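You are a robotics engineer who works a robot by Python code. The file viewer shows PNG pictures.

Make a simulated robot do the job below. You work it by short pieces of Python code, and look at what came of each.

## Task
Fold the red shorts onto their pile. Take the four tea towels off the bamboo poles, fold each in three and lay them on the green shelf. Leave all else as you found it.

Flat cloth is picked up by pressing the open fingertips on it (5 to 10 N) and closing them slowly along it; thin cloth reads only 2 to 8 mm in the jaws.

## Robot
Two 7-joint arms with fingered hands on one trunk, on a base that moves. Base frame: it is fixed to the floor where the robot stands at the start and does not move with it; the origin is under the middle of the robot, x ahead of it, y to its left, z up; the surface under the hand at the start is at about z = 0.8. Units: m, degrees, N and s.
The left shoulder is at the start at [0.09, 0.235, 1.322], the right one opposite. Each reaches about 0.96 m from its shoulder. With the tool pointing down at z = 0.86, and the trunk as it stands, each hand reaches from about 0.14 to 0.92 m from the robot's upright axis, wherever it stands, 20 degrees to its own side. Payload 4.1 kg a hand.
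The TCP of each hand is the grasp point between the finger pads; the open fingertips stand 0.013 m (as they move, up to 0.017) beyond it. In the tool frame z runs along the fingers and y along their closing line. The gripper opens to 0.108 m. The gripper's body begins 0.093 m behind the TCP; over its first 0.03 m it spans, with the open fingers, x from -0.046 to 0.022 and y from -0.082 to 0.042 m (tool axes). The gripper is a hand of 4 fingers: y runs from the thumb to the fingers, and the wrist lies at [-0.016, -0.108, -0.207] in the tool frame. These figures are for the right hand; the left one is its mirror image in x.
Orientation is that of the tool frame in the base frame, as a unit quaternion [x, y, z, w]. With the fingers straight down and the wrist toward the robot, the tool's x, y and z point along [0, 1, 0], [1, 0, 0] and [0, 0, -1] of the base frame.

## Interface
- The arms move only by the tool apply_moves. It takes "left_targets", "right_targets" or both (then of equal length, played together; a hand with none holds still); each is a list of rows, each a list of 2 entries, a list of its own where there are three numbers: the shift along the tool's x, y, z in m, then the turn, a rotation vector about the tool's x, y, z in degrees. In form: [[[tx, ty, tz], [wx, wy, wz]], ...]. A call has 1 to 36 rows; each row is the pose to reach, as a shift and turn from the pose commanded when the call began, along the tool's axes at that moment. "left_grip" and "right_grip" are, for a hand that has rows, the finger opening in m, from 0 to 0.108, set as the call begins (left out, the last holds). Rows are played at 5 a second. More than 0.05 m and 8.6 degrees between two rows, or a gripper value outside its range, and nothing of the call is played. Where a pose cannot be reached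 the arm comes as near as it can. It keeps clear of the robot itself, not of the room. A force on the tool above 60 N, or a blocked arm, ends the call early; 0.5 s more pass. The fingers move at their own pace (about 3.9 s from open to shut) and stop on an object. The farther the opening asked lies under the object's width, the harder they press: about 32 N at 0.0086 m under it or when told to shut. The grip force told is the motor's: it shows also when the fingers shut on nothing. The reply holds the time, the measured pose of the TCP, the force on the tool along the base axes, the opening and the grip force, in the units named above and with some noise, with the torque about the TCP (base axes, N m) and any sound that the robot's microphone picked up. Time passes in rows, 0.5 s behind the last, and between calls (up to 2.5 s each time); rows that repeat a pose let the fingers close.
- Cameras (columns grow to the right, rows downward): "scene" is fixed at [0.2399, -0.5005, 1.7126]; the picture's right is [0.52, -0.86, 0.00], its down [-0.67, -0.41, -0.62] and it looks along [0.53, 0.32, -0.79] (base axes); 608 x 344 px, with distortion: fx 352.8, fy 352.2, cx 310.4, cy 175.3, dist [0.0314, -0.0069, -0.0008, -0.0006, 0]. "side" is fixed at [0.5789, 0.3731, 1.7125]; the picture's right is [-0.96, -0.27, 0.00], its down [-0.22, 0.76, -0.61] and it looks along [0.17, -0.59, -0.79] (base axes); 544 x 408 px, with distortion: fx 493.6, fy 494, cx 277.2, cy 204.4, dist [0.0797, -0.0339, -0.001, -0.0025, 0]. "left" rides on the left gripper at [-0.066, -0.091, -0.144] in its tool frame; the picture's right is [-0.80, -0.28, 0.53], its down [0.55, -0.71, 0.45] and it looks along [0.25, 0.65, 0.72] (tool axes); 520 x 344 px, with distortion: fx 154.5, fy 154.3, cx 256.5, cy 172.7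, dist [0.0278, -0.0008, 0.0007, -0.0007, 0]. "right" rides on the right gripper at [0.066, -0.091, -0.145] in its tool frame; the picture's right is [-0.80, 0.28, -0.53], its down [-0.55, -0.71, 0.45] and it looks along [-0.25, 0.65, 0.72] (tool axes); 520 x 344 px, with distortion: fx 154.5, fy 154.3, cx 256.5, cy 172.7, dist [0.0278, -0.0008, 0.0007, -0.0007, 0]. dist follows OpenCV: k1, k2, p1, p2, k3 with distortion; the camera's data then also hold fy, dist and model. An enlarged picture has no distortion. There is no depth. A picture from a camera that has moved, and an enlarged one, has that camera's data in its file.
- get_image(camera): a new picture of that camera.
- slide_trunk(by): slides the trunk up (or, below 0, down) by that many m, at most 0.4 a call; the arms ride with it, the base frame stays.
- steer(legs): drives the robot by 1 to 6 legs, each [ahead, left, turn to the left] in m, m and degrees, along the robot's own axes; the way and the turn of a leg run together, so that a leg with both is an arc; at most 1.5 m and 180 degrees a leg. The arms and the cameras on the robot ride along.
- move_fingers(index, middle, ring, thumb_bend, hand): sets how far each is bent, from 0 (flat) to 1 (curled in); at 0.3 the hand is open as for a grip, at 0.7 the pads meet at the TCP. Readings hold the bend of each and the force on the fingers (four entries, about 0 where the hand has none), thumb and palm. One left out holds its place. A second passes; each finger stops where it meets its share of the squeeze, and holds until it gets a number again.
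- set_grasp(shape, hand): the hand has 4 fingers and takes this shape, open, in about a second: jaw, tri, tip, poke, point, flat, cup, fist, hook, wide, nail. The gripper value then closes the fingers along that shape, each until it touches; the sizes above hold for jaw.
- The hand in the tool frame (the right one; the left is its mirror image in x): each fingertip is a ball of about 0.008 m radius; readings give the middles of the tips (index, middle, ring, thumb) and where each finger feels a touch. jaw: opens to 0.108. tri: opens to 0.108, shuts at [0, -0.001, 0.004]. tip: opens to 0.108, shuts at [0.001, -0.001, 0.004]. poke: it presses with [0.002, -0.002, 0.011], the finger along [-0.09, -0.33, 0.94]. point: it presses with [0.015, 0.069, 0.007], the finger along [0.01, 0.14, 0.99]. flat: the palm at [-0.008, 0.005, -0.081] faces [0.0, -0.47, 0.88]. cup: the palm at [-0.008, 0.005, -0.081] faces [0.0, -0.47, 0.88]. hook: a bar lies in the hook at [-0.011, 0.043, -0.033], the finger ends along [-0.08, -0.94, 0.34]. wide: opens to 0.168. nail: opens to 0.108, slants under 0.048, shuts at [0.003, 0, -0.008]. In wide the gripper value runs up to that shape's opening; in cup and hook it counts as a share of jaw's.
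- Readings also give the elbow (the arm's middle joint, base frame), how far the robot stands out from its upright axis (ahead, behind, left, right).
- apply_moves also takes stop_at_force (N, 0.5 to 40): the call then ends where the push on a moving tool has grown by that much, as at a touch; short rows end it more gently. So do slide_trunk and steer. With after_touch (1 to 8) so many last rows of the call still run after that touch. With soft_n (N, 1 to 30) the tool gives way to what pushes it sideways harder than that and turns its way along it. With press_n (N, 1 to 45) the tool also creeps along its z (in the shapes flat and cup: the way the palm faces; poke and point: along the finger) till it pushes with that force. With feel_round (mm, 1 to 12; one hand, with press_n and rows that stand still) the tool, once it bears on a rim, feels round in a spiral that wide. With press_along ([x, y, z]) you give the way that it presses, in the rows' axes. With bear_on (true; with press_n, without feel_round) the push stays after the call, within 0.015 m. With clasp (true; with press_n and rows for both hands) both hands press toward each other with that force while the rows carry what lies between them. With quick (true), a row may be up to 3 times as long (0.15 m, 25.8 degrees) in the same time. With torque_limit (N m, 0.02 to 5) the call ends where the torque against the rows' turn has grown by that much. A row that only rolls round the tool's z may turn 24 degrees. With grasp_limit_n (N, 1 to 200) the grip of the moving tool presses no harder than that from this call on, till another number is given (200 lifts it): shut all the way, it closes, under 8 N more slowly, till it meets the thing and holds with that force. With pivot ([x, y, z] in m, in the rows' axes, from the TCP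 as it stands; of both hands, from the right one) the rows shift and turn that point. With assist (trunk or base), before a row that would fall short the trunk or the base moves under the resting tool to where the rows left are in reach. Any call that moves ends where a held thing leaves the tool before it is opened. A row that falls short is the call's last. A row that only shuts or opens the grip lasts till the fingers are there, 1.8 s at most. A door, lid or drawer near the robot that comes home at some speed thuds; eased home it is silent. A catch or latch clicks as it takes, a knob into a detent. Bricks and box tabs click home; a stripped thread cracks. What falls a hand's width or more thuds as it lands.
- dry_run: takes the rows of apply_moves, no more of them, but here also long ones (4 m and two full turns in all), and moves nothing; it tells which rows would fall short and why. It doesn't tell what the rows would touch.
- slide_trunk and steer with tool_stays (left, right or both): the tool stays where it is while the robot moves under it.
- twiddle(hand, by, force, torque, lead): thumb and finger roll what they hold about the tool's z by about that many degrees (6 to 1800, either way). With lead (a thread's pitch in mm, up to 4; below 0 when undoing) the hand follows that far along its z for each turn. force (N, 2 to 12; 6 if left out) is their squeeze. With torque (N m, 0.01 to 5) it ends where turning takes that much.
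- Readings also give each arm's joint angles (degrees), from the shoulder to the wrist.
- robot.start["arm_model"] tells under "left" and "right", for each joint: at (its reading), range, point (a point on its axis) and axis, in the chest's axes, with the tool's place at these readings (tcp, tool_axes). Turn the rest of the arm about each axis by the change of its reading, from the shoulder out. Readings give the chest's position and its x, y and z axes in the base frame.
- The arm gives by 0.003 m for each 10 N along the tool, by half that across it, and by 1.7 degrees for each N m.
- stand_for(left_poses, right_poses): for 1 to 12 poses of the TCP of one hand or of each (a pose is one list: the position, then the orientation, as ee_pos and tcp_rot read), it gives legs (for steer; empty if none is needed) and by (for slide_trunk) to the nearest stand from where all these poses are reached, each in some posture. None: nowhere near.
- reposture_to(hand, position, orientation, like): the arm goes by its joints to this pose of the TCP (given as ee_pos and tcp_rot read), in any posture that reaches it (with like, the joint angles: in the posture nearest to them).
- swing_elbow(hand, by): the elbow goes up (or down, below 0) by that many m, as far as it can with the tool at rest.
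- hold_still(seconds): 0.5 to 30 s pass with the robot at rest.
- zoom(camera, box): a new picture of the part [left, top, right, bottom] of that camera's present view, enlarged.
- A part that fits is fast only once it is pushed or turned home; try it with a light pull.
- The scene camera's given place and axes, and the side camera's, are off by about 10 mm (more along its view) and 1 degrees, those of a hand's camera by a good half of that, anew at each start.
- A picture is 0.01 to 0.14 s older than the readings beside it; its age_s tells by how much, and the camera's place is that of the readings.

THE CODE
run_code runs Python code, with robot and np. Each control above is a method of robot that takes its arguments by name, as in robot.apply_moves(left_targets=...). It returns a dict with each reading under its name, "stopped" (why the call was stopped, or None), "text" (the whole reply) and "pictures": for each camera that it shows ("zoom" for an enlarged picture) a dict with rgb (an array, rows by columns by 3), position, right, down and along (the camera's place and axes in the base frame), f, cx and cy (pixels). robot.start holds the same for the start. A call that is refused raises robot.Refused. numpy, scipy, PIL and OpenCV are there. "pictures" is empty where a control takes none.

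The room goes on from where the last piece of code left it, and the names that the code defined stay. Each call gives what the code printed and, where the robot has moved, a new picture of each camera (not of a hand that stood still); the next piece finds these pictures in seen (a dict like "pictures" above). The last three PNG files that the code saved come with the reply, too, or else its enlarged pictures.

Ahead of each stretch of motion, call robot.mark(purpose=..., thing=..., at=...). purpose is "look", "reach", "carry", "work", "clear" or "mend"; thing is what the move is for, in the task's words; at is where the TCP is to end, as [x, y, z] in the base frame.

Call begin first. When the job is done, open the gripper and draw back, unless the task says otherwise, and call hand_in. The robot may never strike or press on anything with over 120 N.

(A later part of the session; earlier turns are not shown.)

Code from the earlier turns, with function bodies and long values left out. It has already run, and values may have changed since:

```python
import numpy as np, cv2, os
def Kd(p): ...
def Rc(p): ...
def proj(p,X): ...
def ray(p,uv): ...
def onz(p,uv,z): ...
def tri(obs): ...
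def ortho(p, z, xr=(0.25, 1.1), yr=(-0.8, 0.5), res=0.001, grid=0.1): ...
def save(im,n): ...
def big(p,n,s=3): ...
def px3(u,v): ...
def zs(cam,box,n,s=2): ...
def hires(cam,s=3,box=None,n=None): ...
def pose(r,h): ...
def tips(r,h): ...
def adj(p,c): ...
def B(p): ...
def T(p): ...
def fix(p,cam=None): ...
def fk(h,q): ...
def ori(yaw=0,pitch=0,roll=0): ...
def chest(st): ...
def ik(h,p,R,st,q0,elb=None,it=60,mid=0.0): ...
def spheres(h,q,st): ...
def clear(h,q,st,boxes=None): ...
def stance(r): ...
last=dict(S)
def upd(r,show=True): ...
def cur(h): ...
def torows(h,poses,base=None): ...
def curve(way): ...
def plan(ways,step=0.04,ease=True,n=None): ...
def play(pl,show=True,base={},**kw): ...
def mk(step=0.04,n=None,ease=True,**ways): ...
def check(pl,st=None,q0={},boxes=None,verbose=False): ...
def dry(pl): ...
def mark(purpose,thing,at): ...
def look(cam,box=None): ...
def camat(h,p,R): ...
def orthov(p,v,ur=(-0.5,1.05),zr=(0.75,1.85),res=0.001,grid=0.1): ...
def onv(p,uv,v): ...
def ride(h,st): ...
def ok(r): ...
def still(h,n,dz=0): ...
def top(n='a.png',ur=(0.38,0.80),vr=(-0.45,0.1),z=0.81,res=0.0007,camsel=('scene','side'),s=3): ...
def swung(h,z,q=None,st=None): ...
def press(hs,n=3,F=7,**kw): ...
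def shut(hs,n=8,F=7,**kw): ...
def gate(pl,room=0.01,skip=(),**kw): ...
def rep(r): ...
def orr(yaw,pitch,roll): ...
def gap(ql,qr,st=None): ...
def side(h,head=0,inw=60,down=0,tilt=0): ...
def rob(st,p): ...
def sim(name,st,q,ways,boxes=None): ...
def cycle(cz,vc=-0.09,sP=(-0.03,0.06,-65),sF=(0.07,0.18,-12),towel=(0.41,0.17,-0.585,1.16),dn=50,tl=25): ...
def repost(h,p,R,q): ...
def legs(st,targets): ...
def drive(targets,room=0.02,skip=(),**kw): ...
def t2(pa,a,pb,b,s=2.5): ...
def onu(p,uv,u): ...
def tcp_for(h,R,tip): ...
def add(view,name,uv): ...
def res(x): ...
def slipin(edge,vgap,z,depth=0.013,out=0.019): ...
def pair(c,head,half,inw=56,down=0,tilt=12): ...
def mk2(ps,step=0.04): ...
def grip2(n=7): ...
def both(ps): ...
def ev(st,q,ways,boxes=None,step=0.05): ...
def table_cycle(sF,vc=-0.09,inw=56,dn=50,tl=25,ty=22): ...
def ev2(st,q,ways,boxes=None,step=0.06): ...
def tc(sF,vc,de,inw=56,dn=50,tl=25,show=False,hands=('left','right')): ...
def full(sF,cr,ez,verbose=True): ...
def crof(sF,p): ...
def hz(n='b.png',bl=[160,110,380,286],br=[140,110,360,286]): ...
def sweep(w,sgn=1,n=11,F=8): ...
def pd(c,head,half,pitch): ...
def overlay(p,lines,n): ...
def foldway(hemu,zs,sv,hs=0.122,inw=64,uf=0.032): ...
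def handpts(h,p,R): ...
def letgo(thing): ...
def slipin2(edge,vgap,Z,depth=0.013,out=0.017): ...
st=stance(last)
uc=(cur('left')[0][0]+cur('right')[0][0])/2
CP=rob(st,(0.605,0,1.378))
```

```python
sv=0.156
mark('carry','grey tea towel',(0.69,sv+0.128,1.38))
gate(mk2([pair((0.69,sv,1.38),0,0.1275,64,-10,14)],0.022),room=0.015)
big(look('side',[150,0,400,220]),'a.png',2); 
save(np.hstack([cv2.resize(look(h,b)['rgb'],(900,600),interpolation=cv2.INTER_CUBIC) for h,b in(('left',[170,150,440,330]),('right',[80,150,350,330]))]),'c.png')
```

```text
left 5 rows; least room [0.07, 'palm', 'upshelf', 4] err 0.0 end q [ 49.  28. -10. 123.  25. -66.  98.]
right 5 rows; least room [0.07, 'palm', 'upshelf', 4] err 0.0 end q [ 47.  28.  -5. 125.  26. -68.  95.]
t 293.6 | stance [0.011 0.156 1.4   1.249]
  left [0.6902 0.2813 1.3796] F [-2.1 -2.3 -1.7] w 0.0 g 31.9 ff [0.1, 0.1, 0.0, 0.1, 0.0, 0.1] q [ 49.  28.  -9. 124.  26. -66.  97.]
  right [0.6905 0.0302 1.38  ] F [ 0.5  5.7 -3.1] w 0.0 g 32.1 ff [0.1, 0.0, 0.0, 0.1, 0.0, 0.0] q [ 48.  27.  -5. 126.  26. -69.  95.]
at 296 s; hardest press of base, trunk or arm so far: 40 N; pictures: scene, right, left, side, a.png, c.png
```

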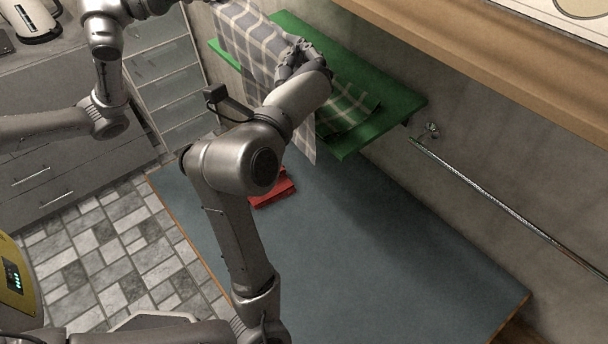

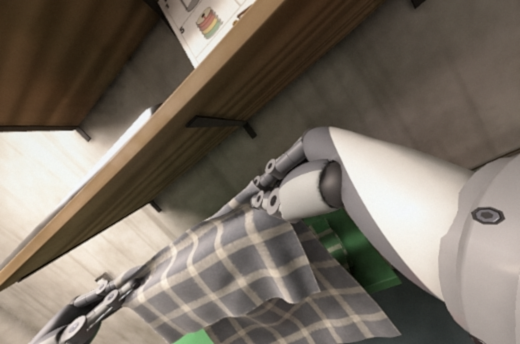

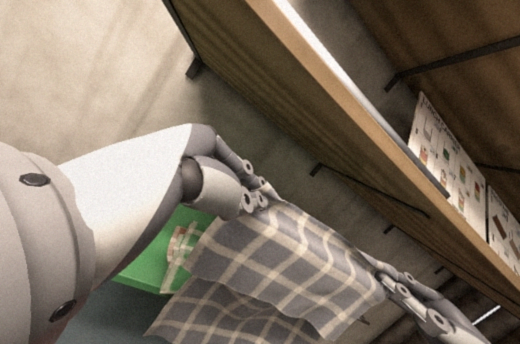

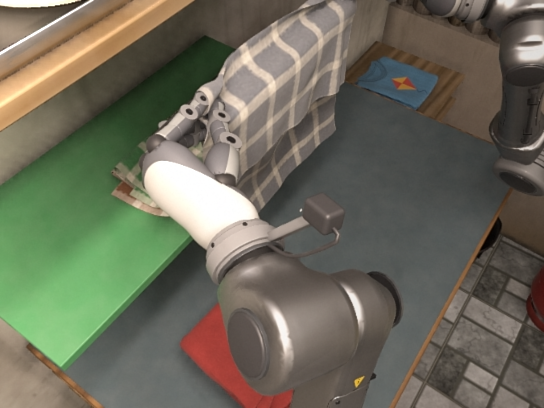

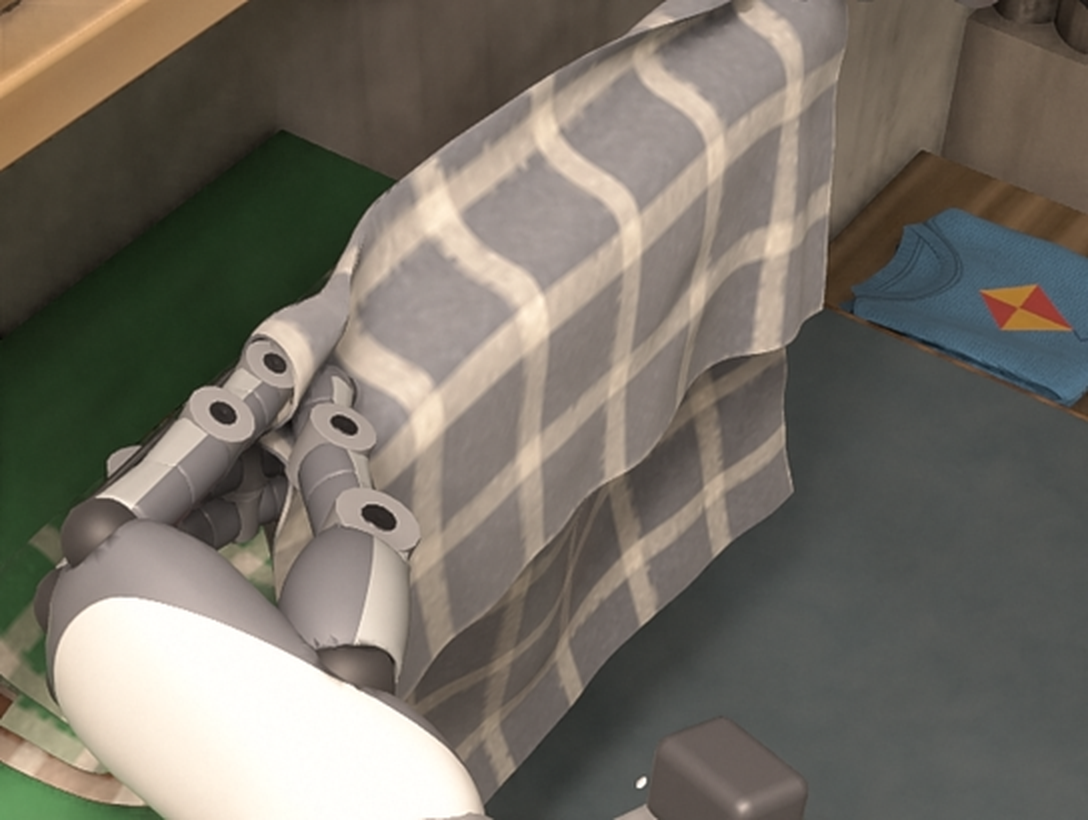

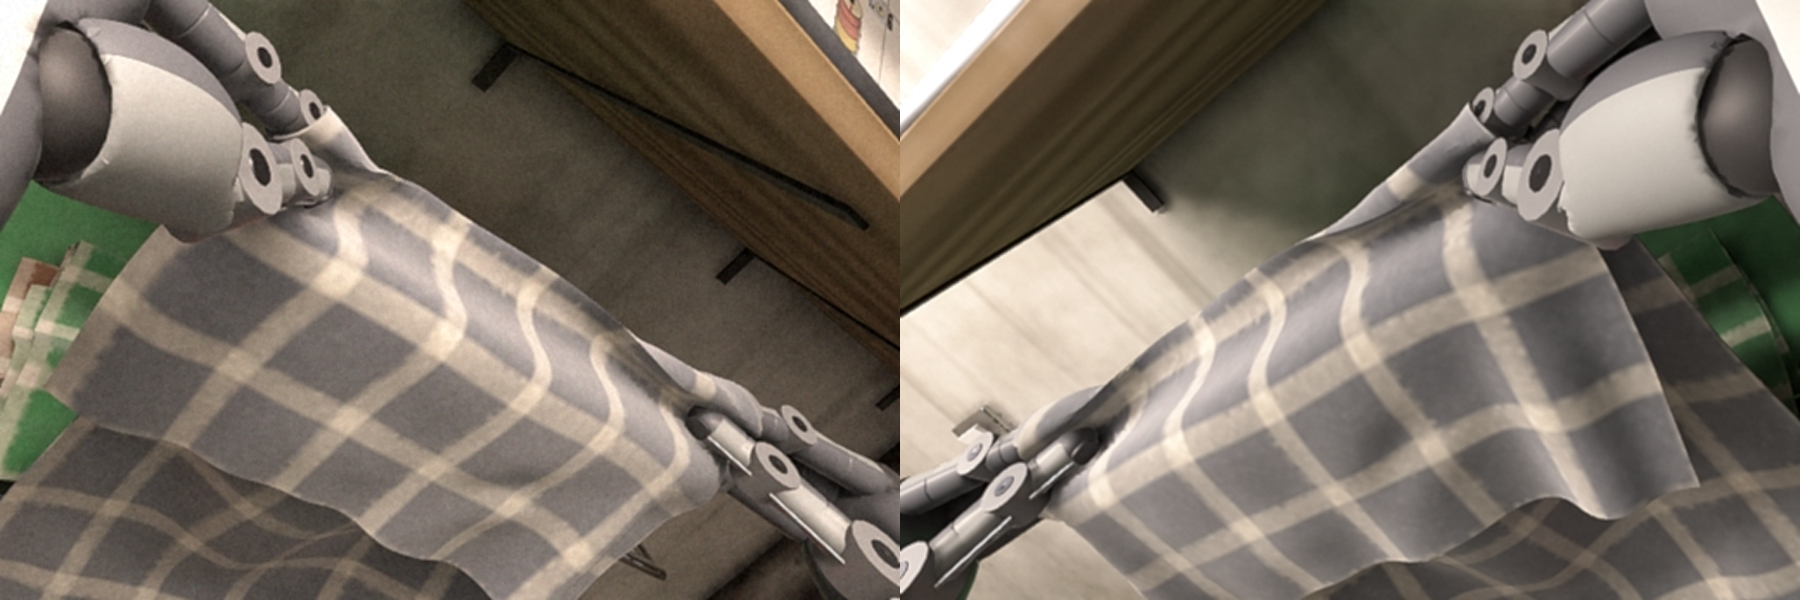

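```python
hs=0.126
mark('carry','grey tea towel',(0.885,sv+hs,1.38))
gate(mk2([pair((0.883,sv,1.38),0,hs,64,-12,15)],0.026),room=0.015)
top('a.png',ur=(0.70,1.03),vr=(-0.07,0.40),z=1.165); hz('b.png',[130,100,430,340],[90,100,390,340])
```

```text
left 9 rows; least room [0.026, 'cam', 'upshelf', 5] err 0.0 end q [ 64.  25. -13.  81.  34. -40.  81.]
right 9 rows; least room [0.026, 'cam', 'upshelf', 5] err 0.0 end q [ 61.  26.  -8.  84.  34. -43.  78.]
t 298.0 | stance [0.012 0.156 1.4   1.249]
  left [0.8832 0.2822 1.3802] F [-2.6 -7.1 -1.5] w 0.0 g 32.1 ff [0.0, 0.0, 0.0, 0.0, 0.0, 0.1] q [ 64.  25. -12.  82.  34. -41.  81.]
  right [0.883  0.0301 1.3793] F [-0.8  8.2 -1.9] w 0.0 g 32.1 ff [0.0, 0.0, 0.0, 0.1, 0.0, 0.0] q [ 61.  26.  -8.  85.  34. -44.  79.]
at 299 s; hardest press of base, trunk or arm so far: 40 N; pictures: scene, right, left, side, a.png, b.png
```

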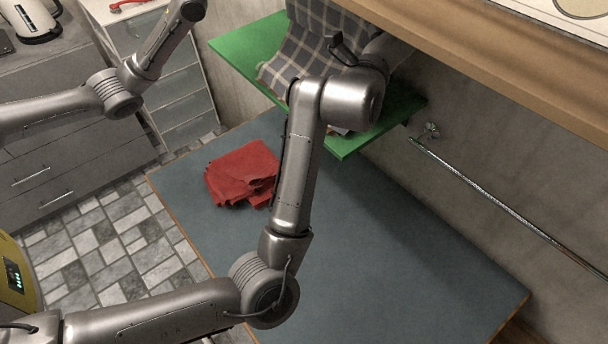

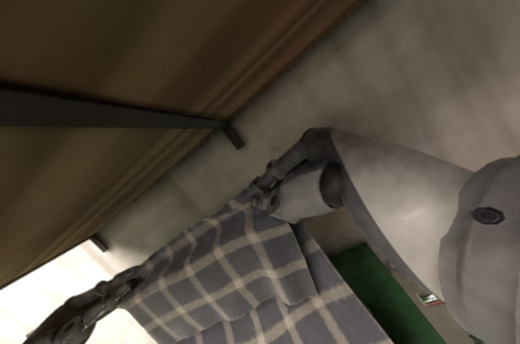

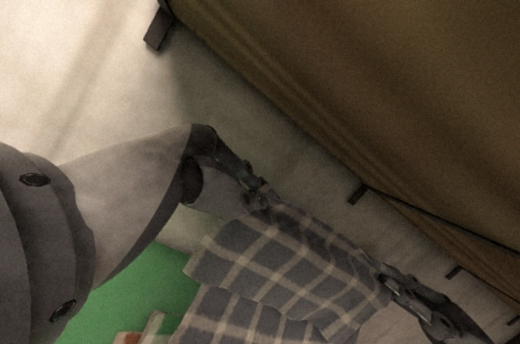

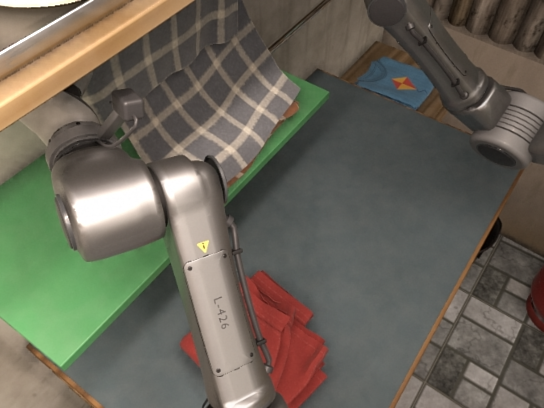

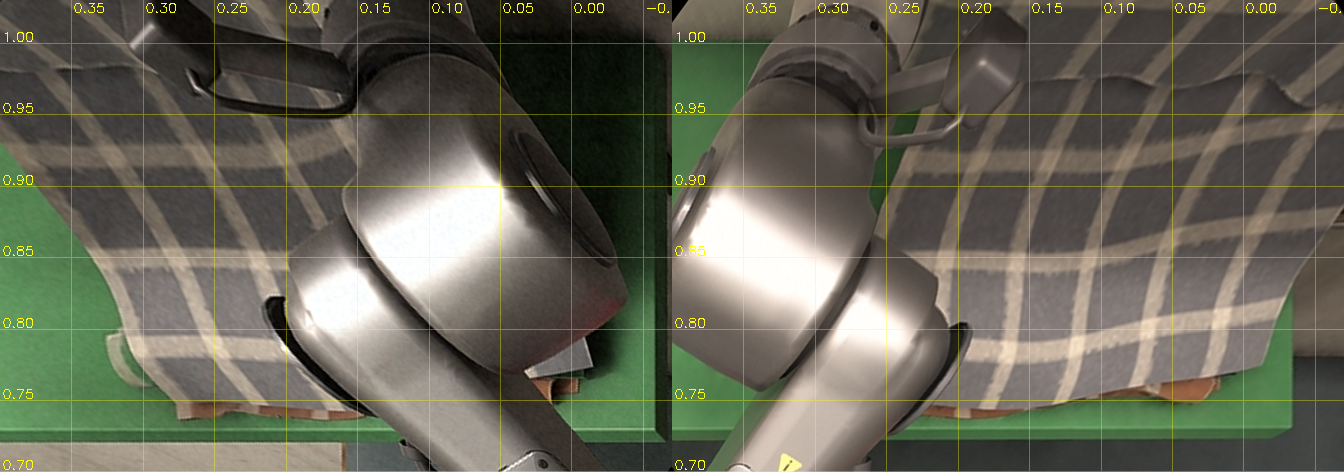

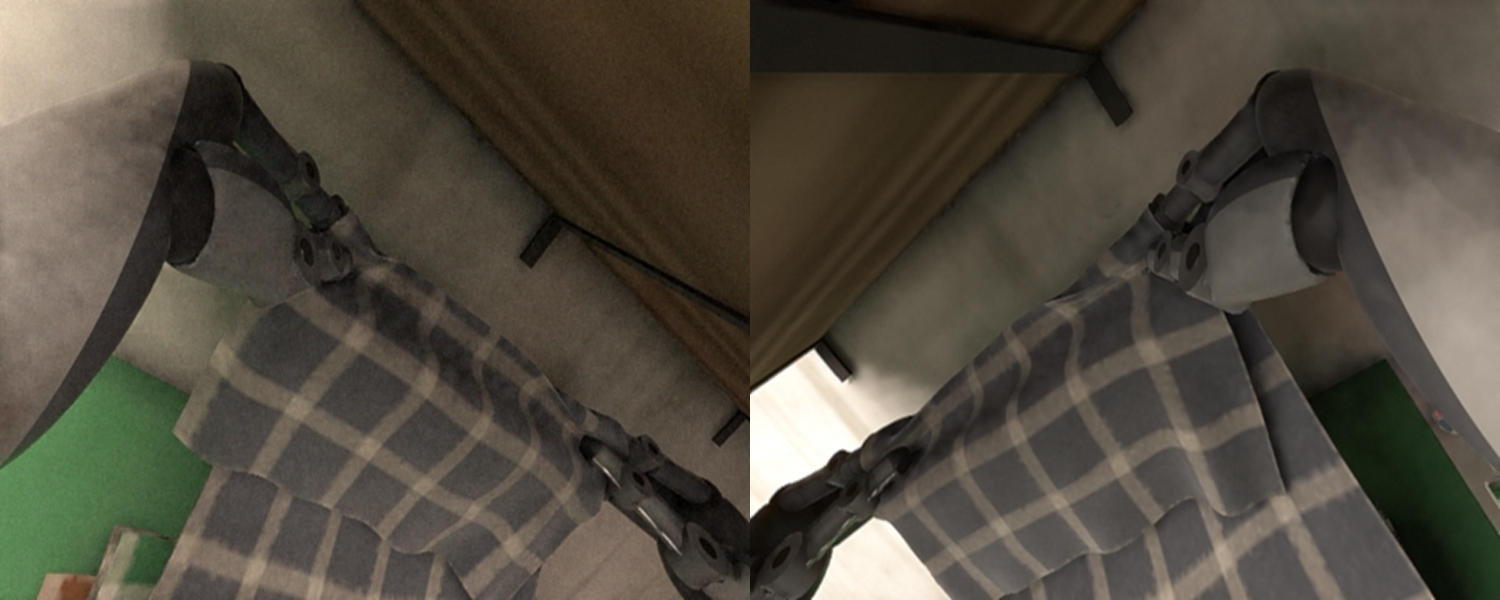

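```python
big(look('scene',[235,45,315,115]),'a.png',2); big(look('side',[210,70,320,190]),'b.png',2); big(look('scene',[300,95,385,160]),'c.png',2)
```

```text
at 299 s; hardest press of base, trunk or arm so far: 40 N; pictures: a.png, b.png, c.png
```

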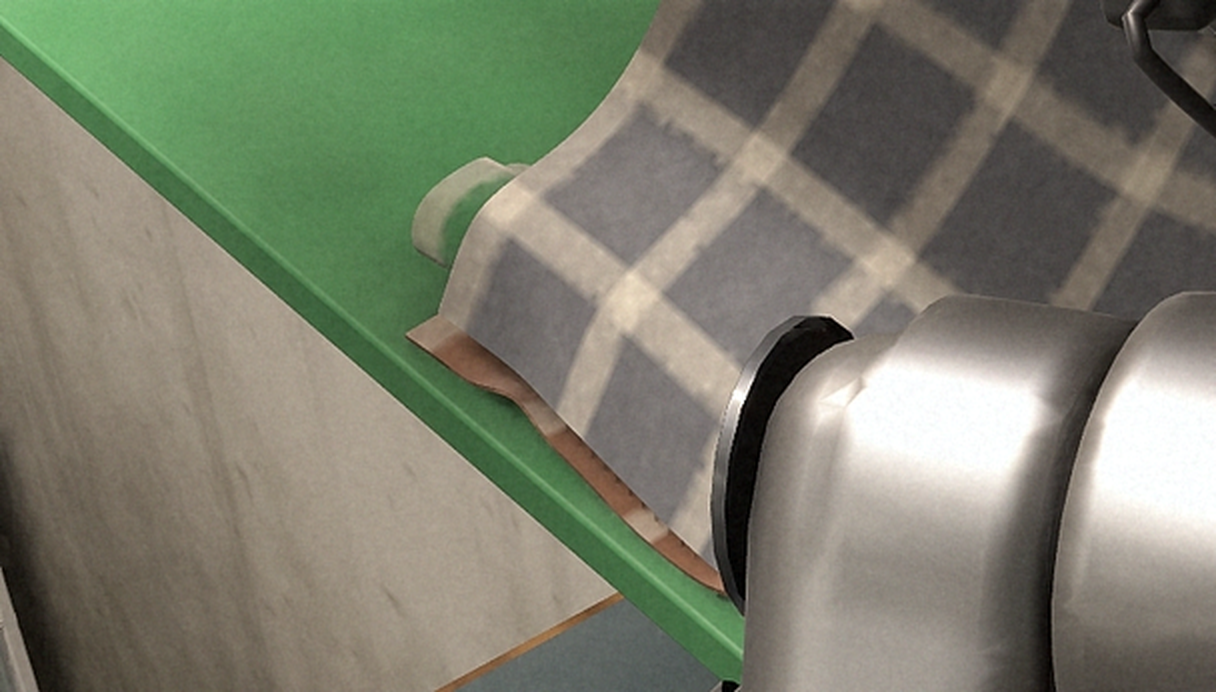

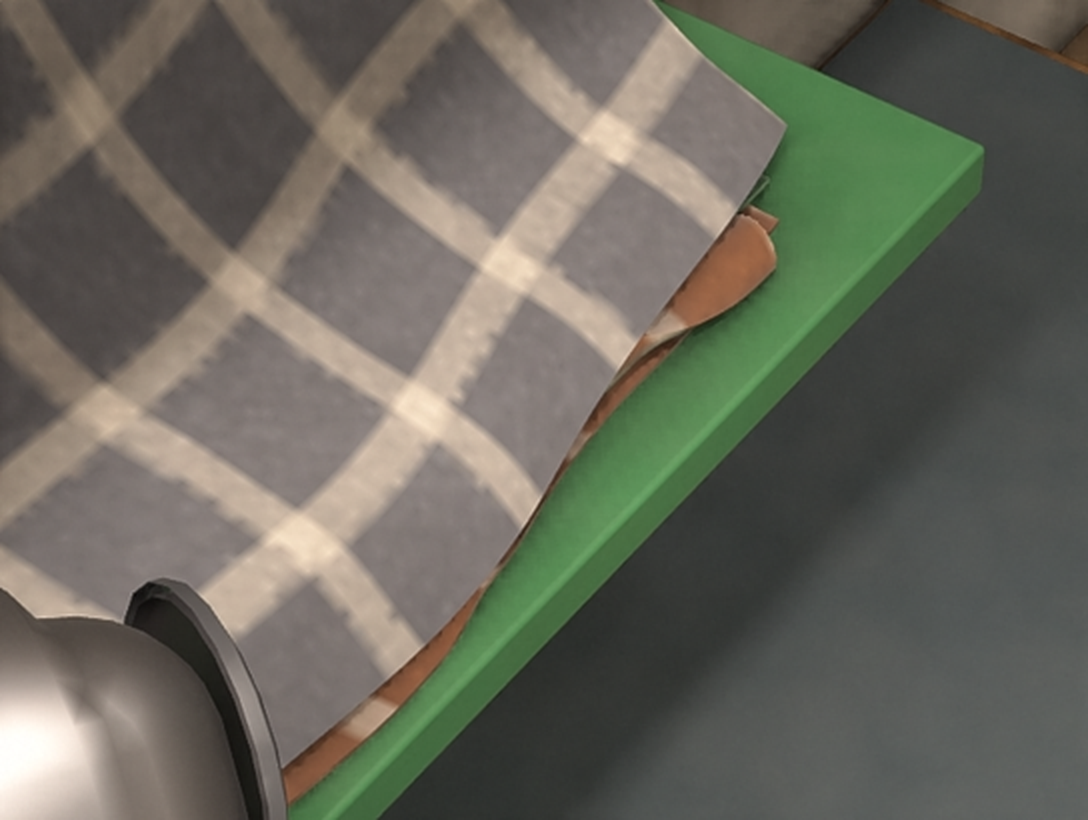

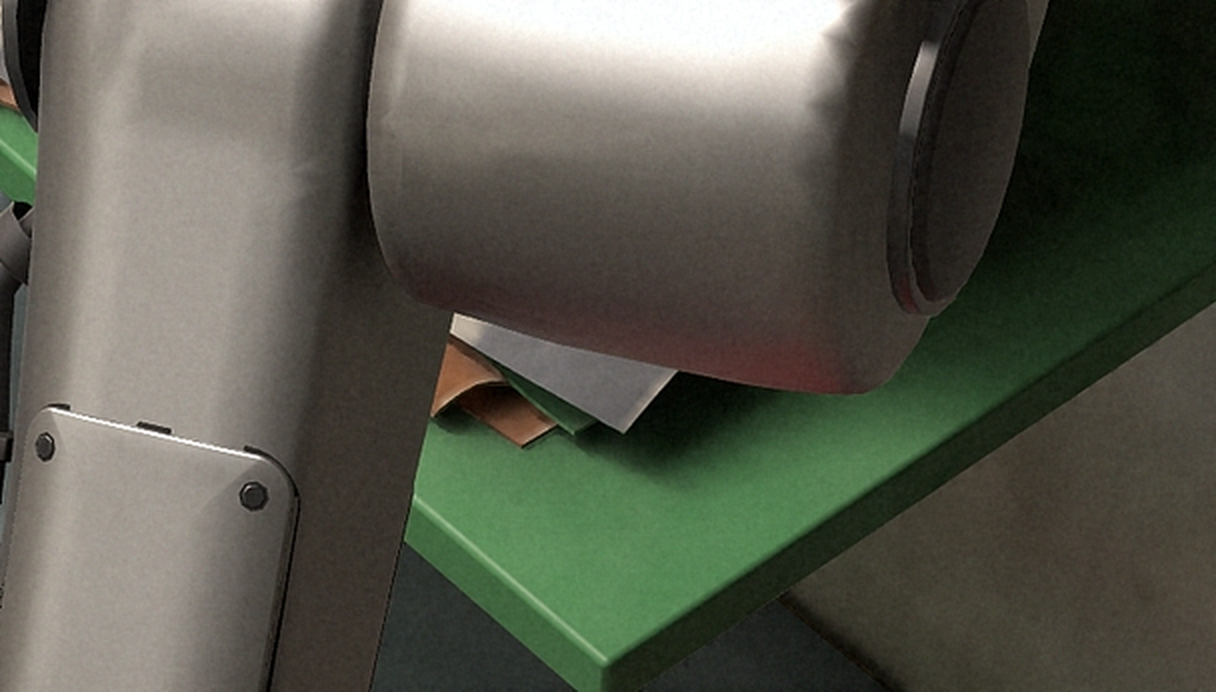

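```python
pa=look('scene',[235,45,315,115]); pb=look('side',[150,70,320,200])
big(pb,'b.png',2)
for z in (1.17,1.19):
    print(z, onz(pa,np.array([[628,297],[762,155],[890,262],[505,207],[440,315],[485,160],[415,230]],float)/2,z).round(3).tolist())
big(look('left',[90,290,200,344]),'a.png',2); big(look('right',[290,250,420,344]),'c.png',2)
```

```text
1.17 [[0.785, 0.244, 1.17], [0.848, 0.271, 1.17], [0.845, 0.212, 1.17], [0.783, 0.296, 1.17], [0.745, 0.27, 1.17], [0.791, 0.317, 1.17], [0.76, 0.303, 1.17]]
1.19 [[0.771, 0.221, 1.19], [0.831, 0.246, 1.19], [0.828, 0.19, 1.19], [0.769, 0.271, 1.19], [0.732, 0.246, 1.19], [0.776, 0.291, 1.19], [0.746, 0.278, 1.19]]
at 299 s; hardest press of base, trunk or arm so far: 40 N; pictures: b.png, a.png, c.png
```

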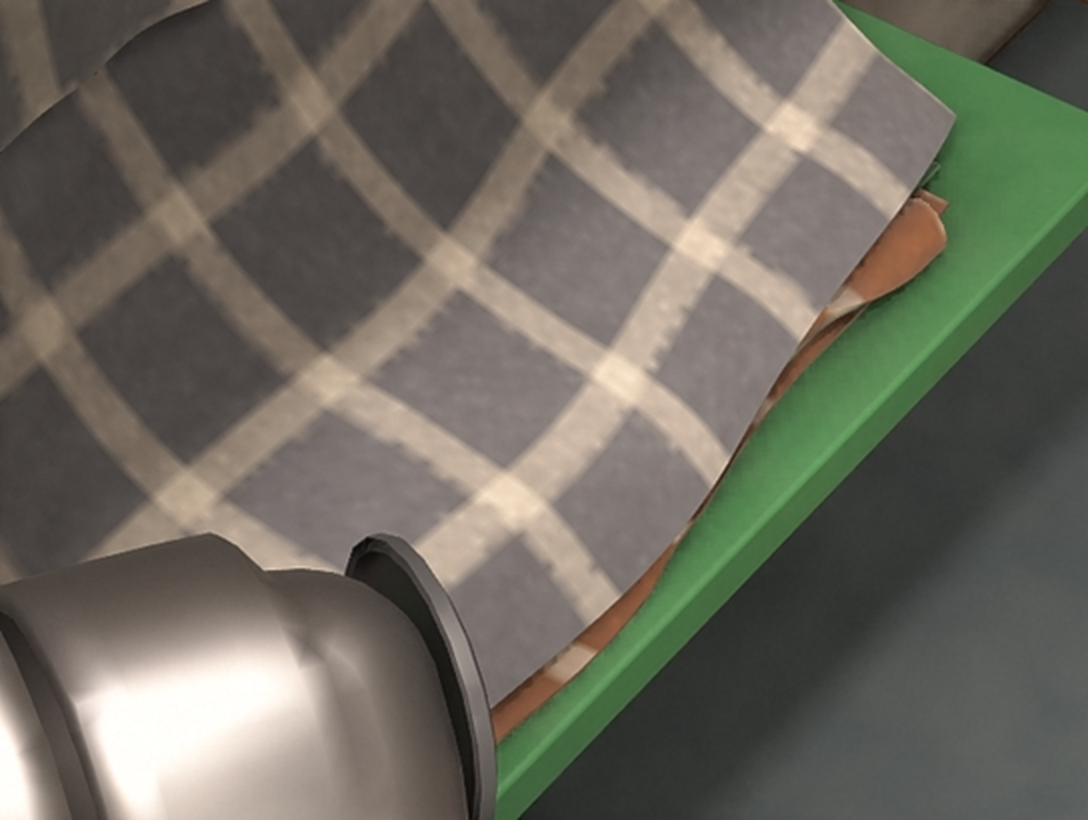

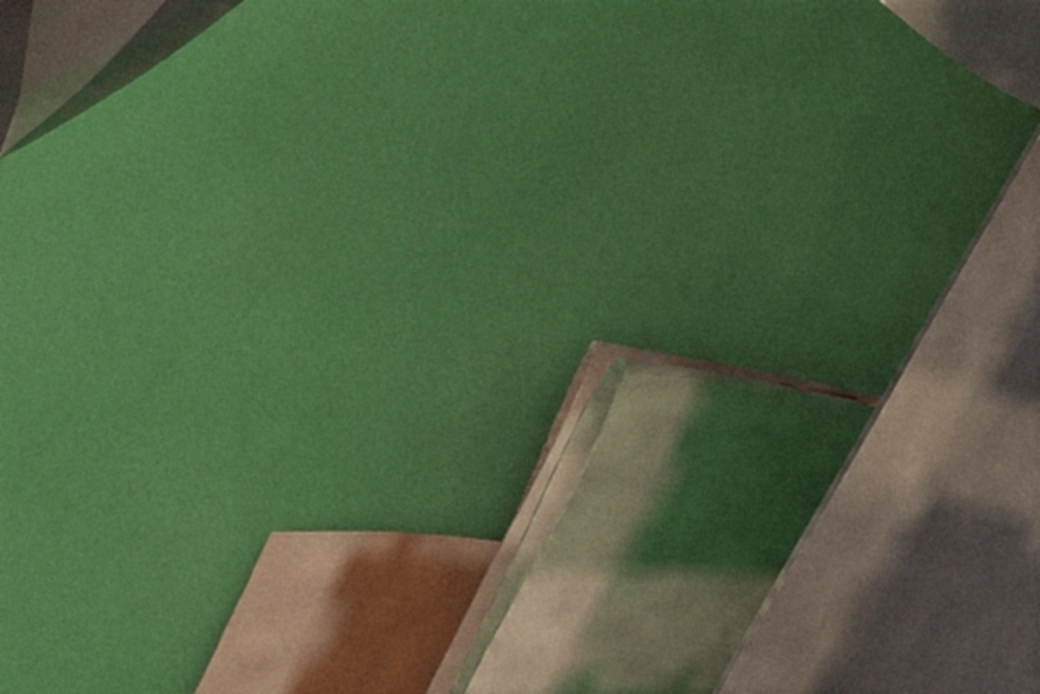

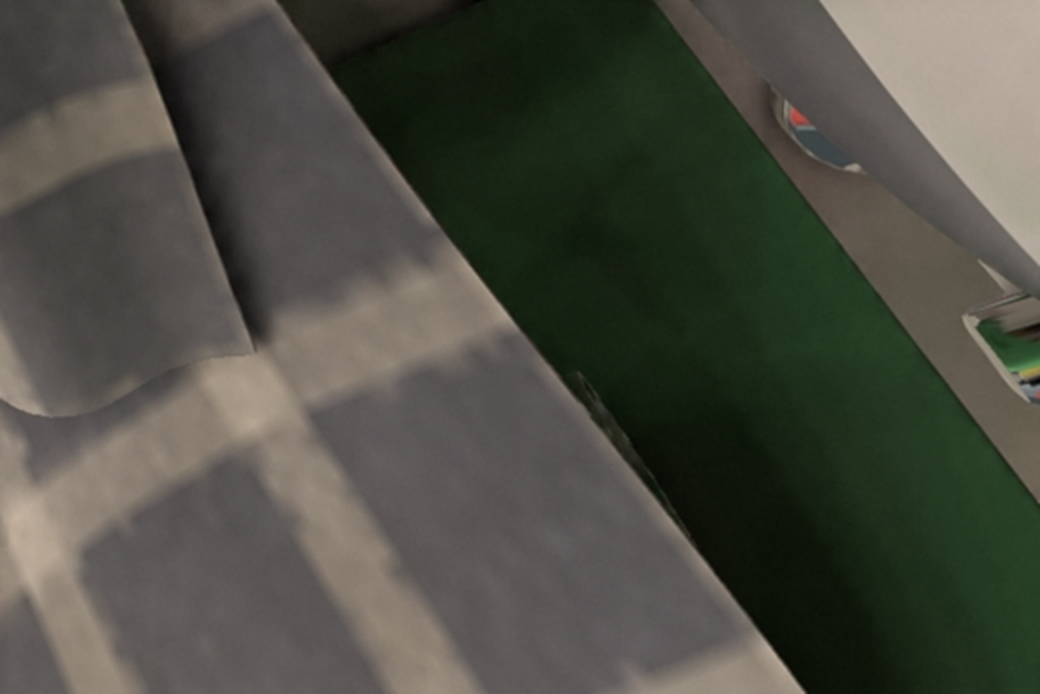

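```python
def handtop(h,p,R):
    m=1 if h=='right' else -1
    P=[(0.009,0.008,0.004,.009),(0.012,0.022,-0.012,.011),(0.012,0.032,-0.035,.013),(0.008,0.03,-0.07,.017),(0.0,0.0,-0.09,.026),(-0.012,-0.04,-0.115,.036),(0.003,-0.035,-0.04,.018),(0.066,-0.091,-0.145,.028),(-0.033,0.035,-0.025,.012),(-0.038,0.035,-0.06,.014)]
    return [round(float((p+R.apply([x*m,y,z]))[2]+r),3) for x,y,z,r in P]
for dn,tl in ((-12,15),(-25,8),(-25,0),(-35,5)): print(dn,tl,handtop('right',np.array([0.8,0.03,1.44]),side('right',0,64,dn,tl)))
hs=0.1245
pl=mk2([pair((0.84,sv,1.398),0,hs,64,-19,10),pair((0.775,sv,1.44),0,hs,64,-27,5)],0.025)
check(pl)
```

```text
-12 15 [1.459, 1.471, 1.479, 1.483, 1.478, 1.468, 1.456, 1.523, 1.435, 1.437]
-25 8 [1.461, 1.47, 1.475, 1.472, 1.46, 1.44, 1.443, 1.477, 1.436, 1.431]
-25 0 [1.461, 1.468, 1.47, 1.463, 1.449, 1.429, 1.44, 1.466, 1.431, 1.422]
-35 5 [1.461, 1.471, 1.474, 1.467, 1.449, 1.423, 1.434, 1.445, 1.44, 1.431]
left 7 rows; least room (np.float64(0.02), 'knuckle', 'upshelf', 6) err 0.0 end q [ 54.  21.  -7. 102.  26. -36.  85.]
right 7 rows; least room (np.float64(0.02), 'knuckle', 'upshelf', 6) err 0.0 end q [ 52.  22.  -2. 104.  28. -38.  83.]
at 299 s; hardest press of base, trunk or arm so far: 40 N; pictures: none, as the robot has not moved
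```

```python
mark('mend','green tea towel',(0.775,sv+hs,1.44))
gate(pl,room=0.012)
top('a.png',ur=(0.70,1.03),vr=(-0.07,0.40),z=1.165)
big(look('scene',[225,35,395,165]),'b.png',2); big(look('side',[100,50,340,240]),'c.png',2)
```

```text
left 7 rows; least room [0.02, 'knuckle', 'upshelf', 6] err 0.0 end q [ 54.  21.  -7. 102.  26. -36.  85.]
right 7 rows; least room [0.02, 'knuckle', 'upshelf', 6] err 0.0 end q [ 52.  22.  -2. 104.  28. -38.  83.]
t 301.4 | stance [0.012 0.156 1.4   1.249]
  left [0.7745 0.2814 1.4383] F [-0.5 -3.2 -2.1] w 0.0 g 31.6 ff [0.0, 0.0, 0.0, 0.1, 0.0, 0.1] q [ 54.  21.  -6. 103.  26. -36.  86.]
  right [0.775  0.0297 1.4402] F [ 1.2  4.1 -3.6] w 0.0 g 31.8 ff [0.1, 0.0, 0.1, 0.1, 0.0, 0.1] q [ 53.  21.  -2. 105.  27. -40.  83.]
at 302 s; hardest press of base, trunk or arm so far: 40 N; pictures: scene, right, left, side, a.png, b.png, c.png
```

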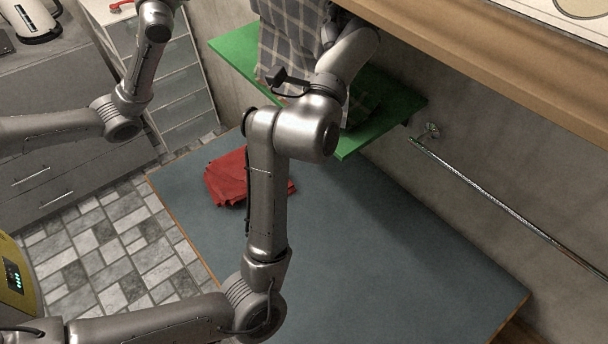

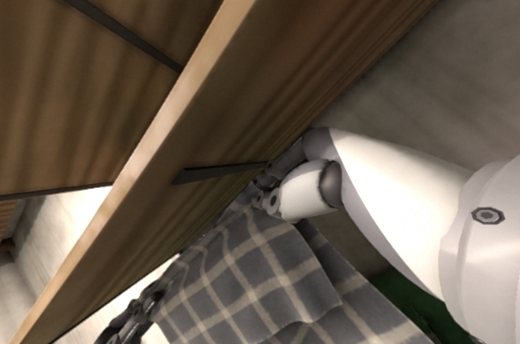

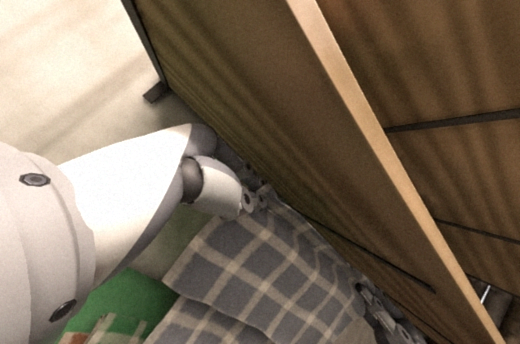

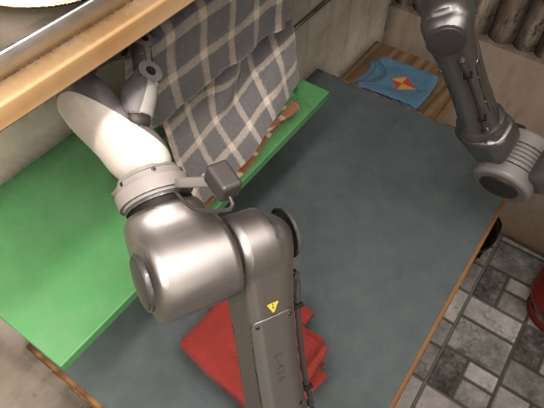

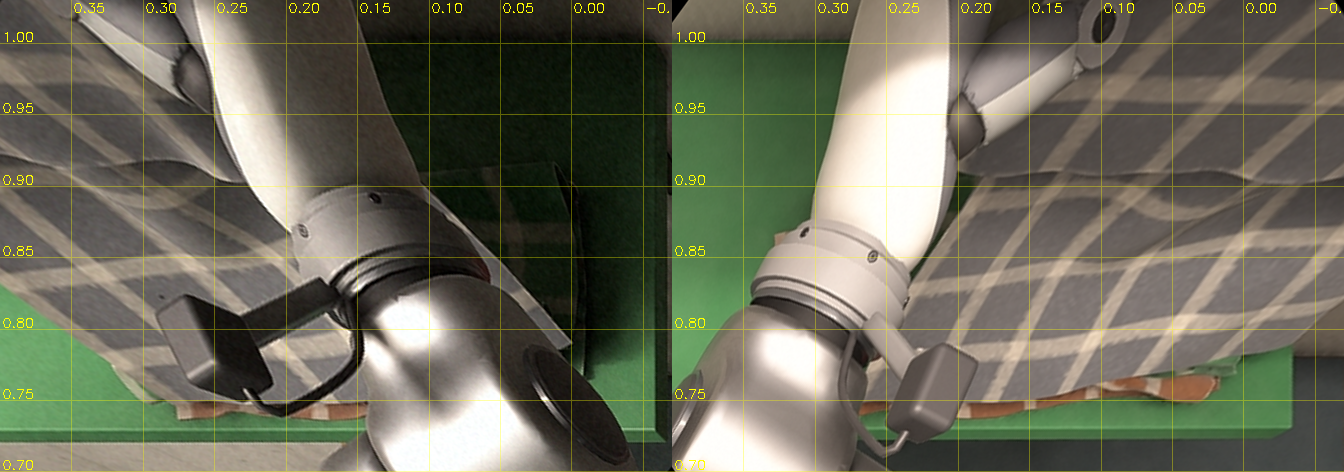

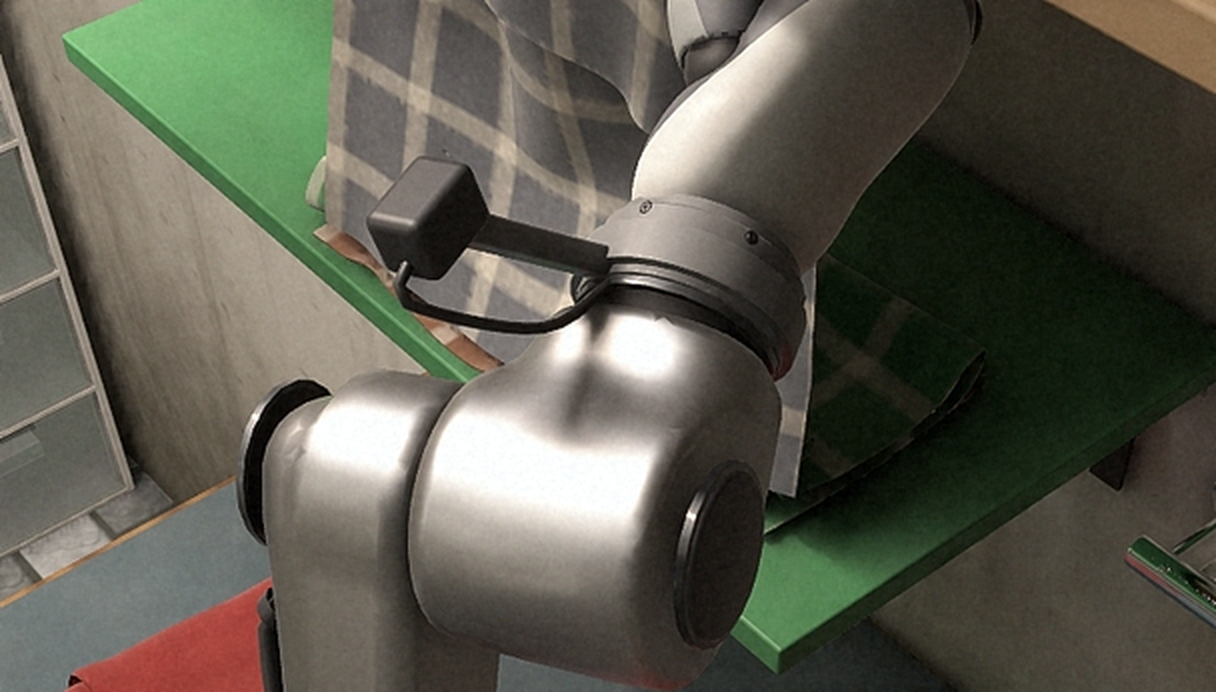

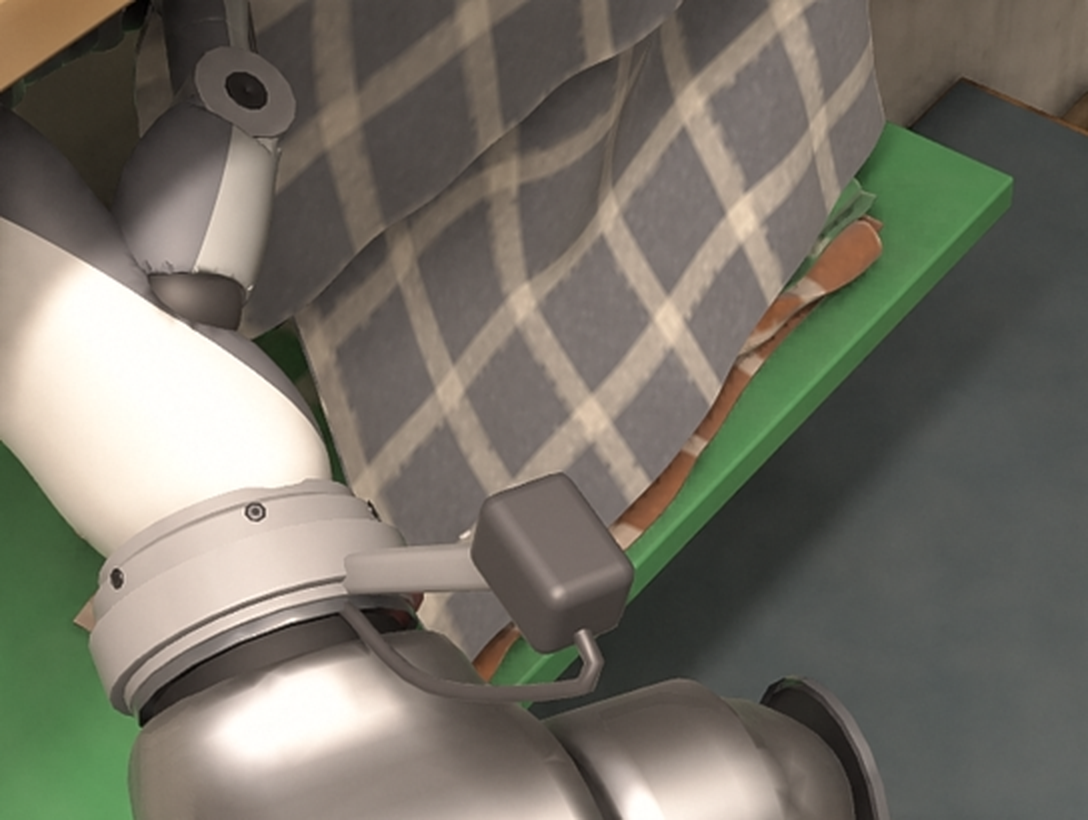

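```python
mark('mend','green tea towel',(0.66,sv+hs,1.44))
gate(mk2([pair((0.66,sv,1.44),0,hs,64,-27,5)],0.03),room=0.012)
top('a.png',ur=(0.70,1.03),vr=(-0.07,0.40),z=1.165)
big(look('scene',[225,35,395,165]),'b.png',2); big(look('side',[100,50,340,240]),'c.png',2)
```

```text
left 6 rows; least room [0.02, 'knuckle', 'upshelf', 5] err 0.0 end q [ 47.  20.  -6. 124.  20. -50.  93.]
right 6 rows; least room [0.02, 'knuckle', 'upshelf', 0] err 0.0 end q [ 46.  20.  -1. 126.  22. -53.  90.]
t 304.9 | stance [0.011 0.156 1.4   1.249]
  left [0.6591 0.2829 1.4407] F [-1.7 -0.5 -0.1] w 0.0 g 31.6 ff [0.1, 0.0, 0.1, 0.1, 0.0, 0.1] q [ 47.  21.  -6. 125.  20. -50.  94.]
  right [0.6598 0.0324 1.4396] F [ 1.2  2.4 -2.5] w 0.0 g 31.8 ff [0.0, 0.0, 0.0, 0.0, 0.0, 0.0] q [ 46.  20.  -2. 127.  21. -54.  91.]
at 308 s; hardest press of base, trunk or arm so far: 40 N; pictures: scene, right, left, side, a.png, b.png, c.png
```

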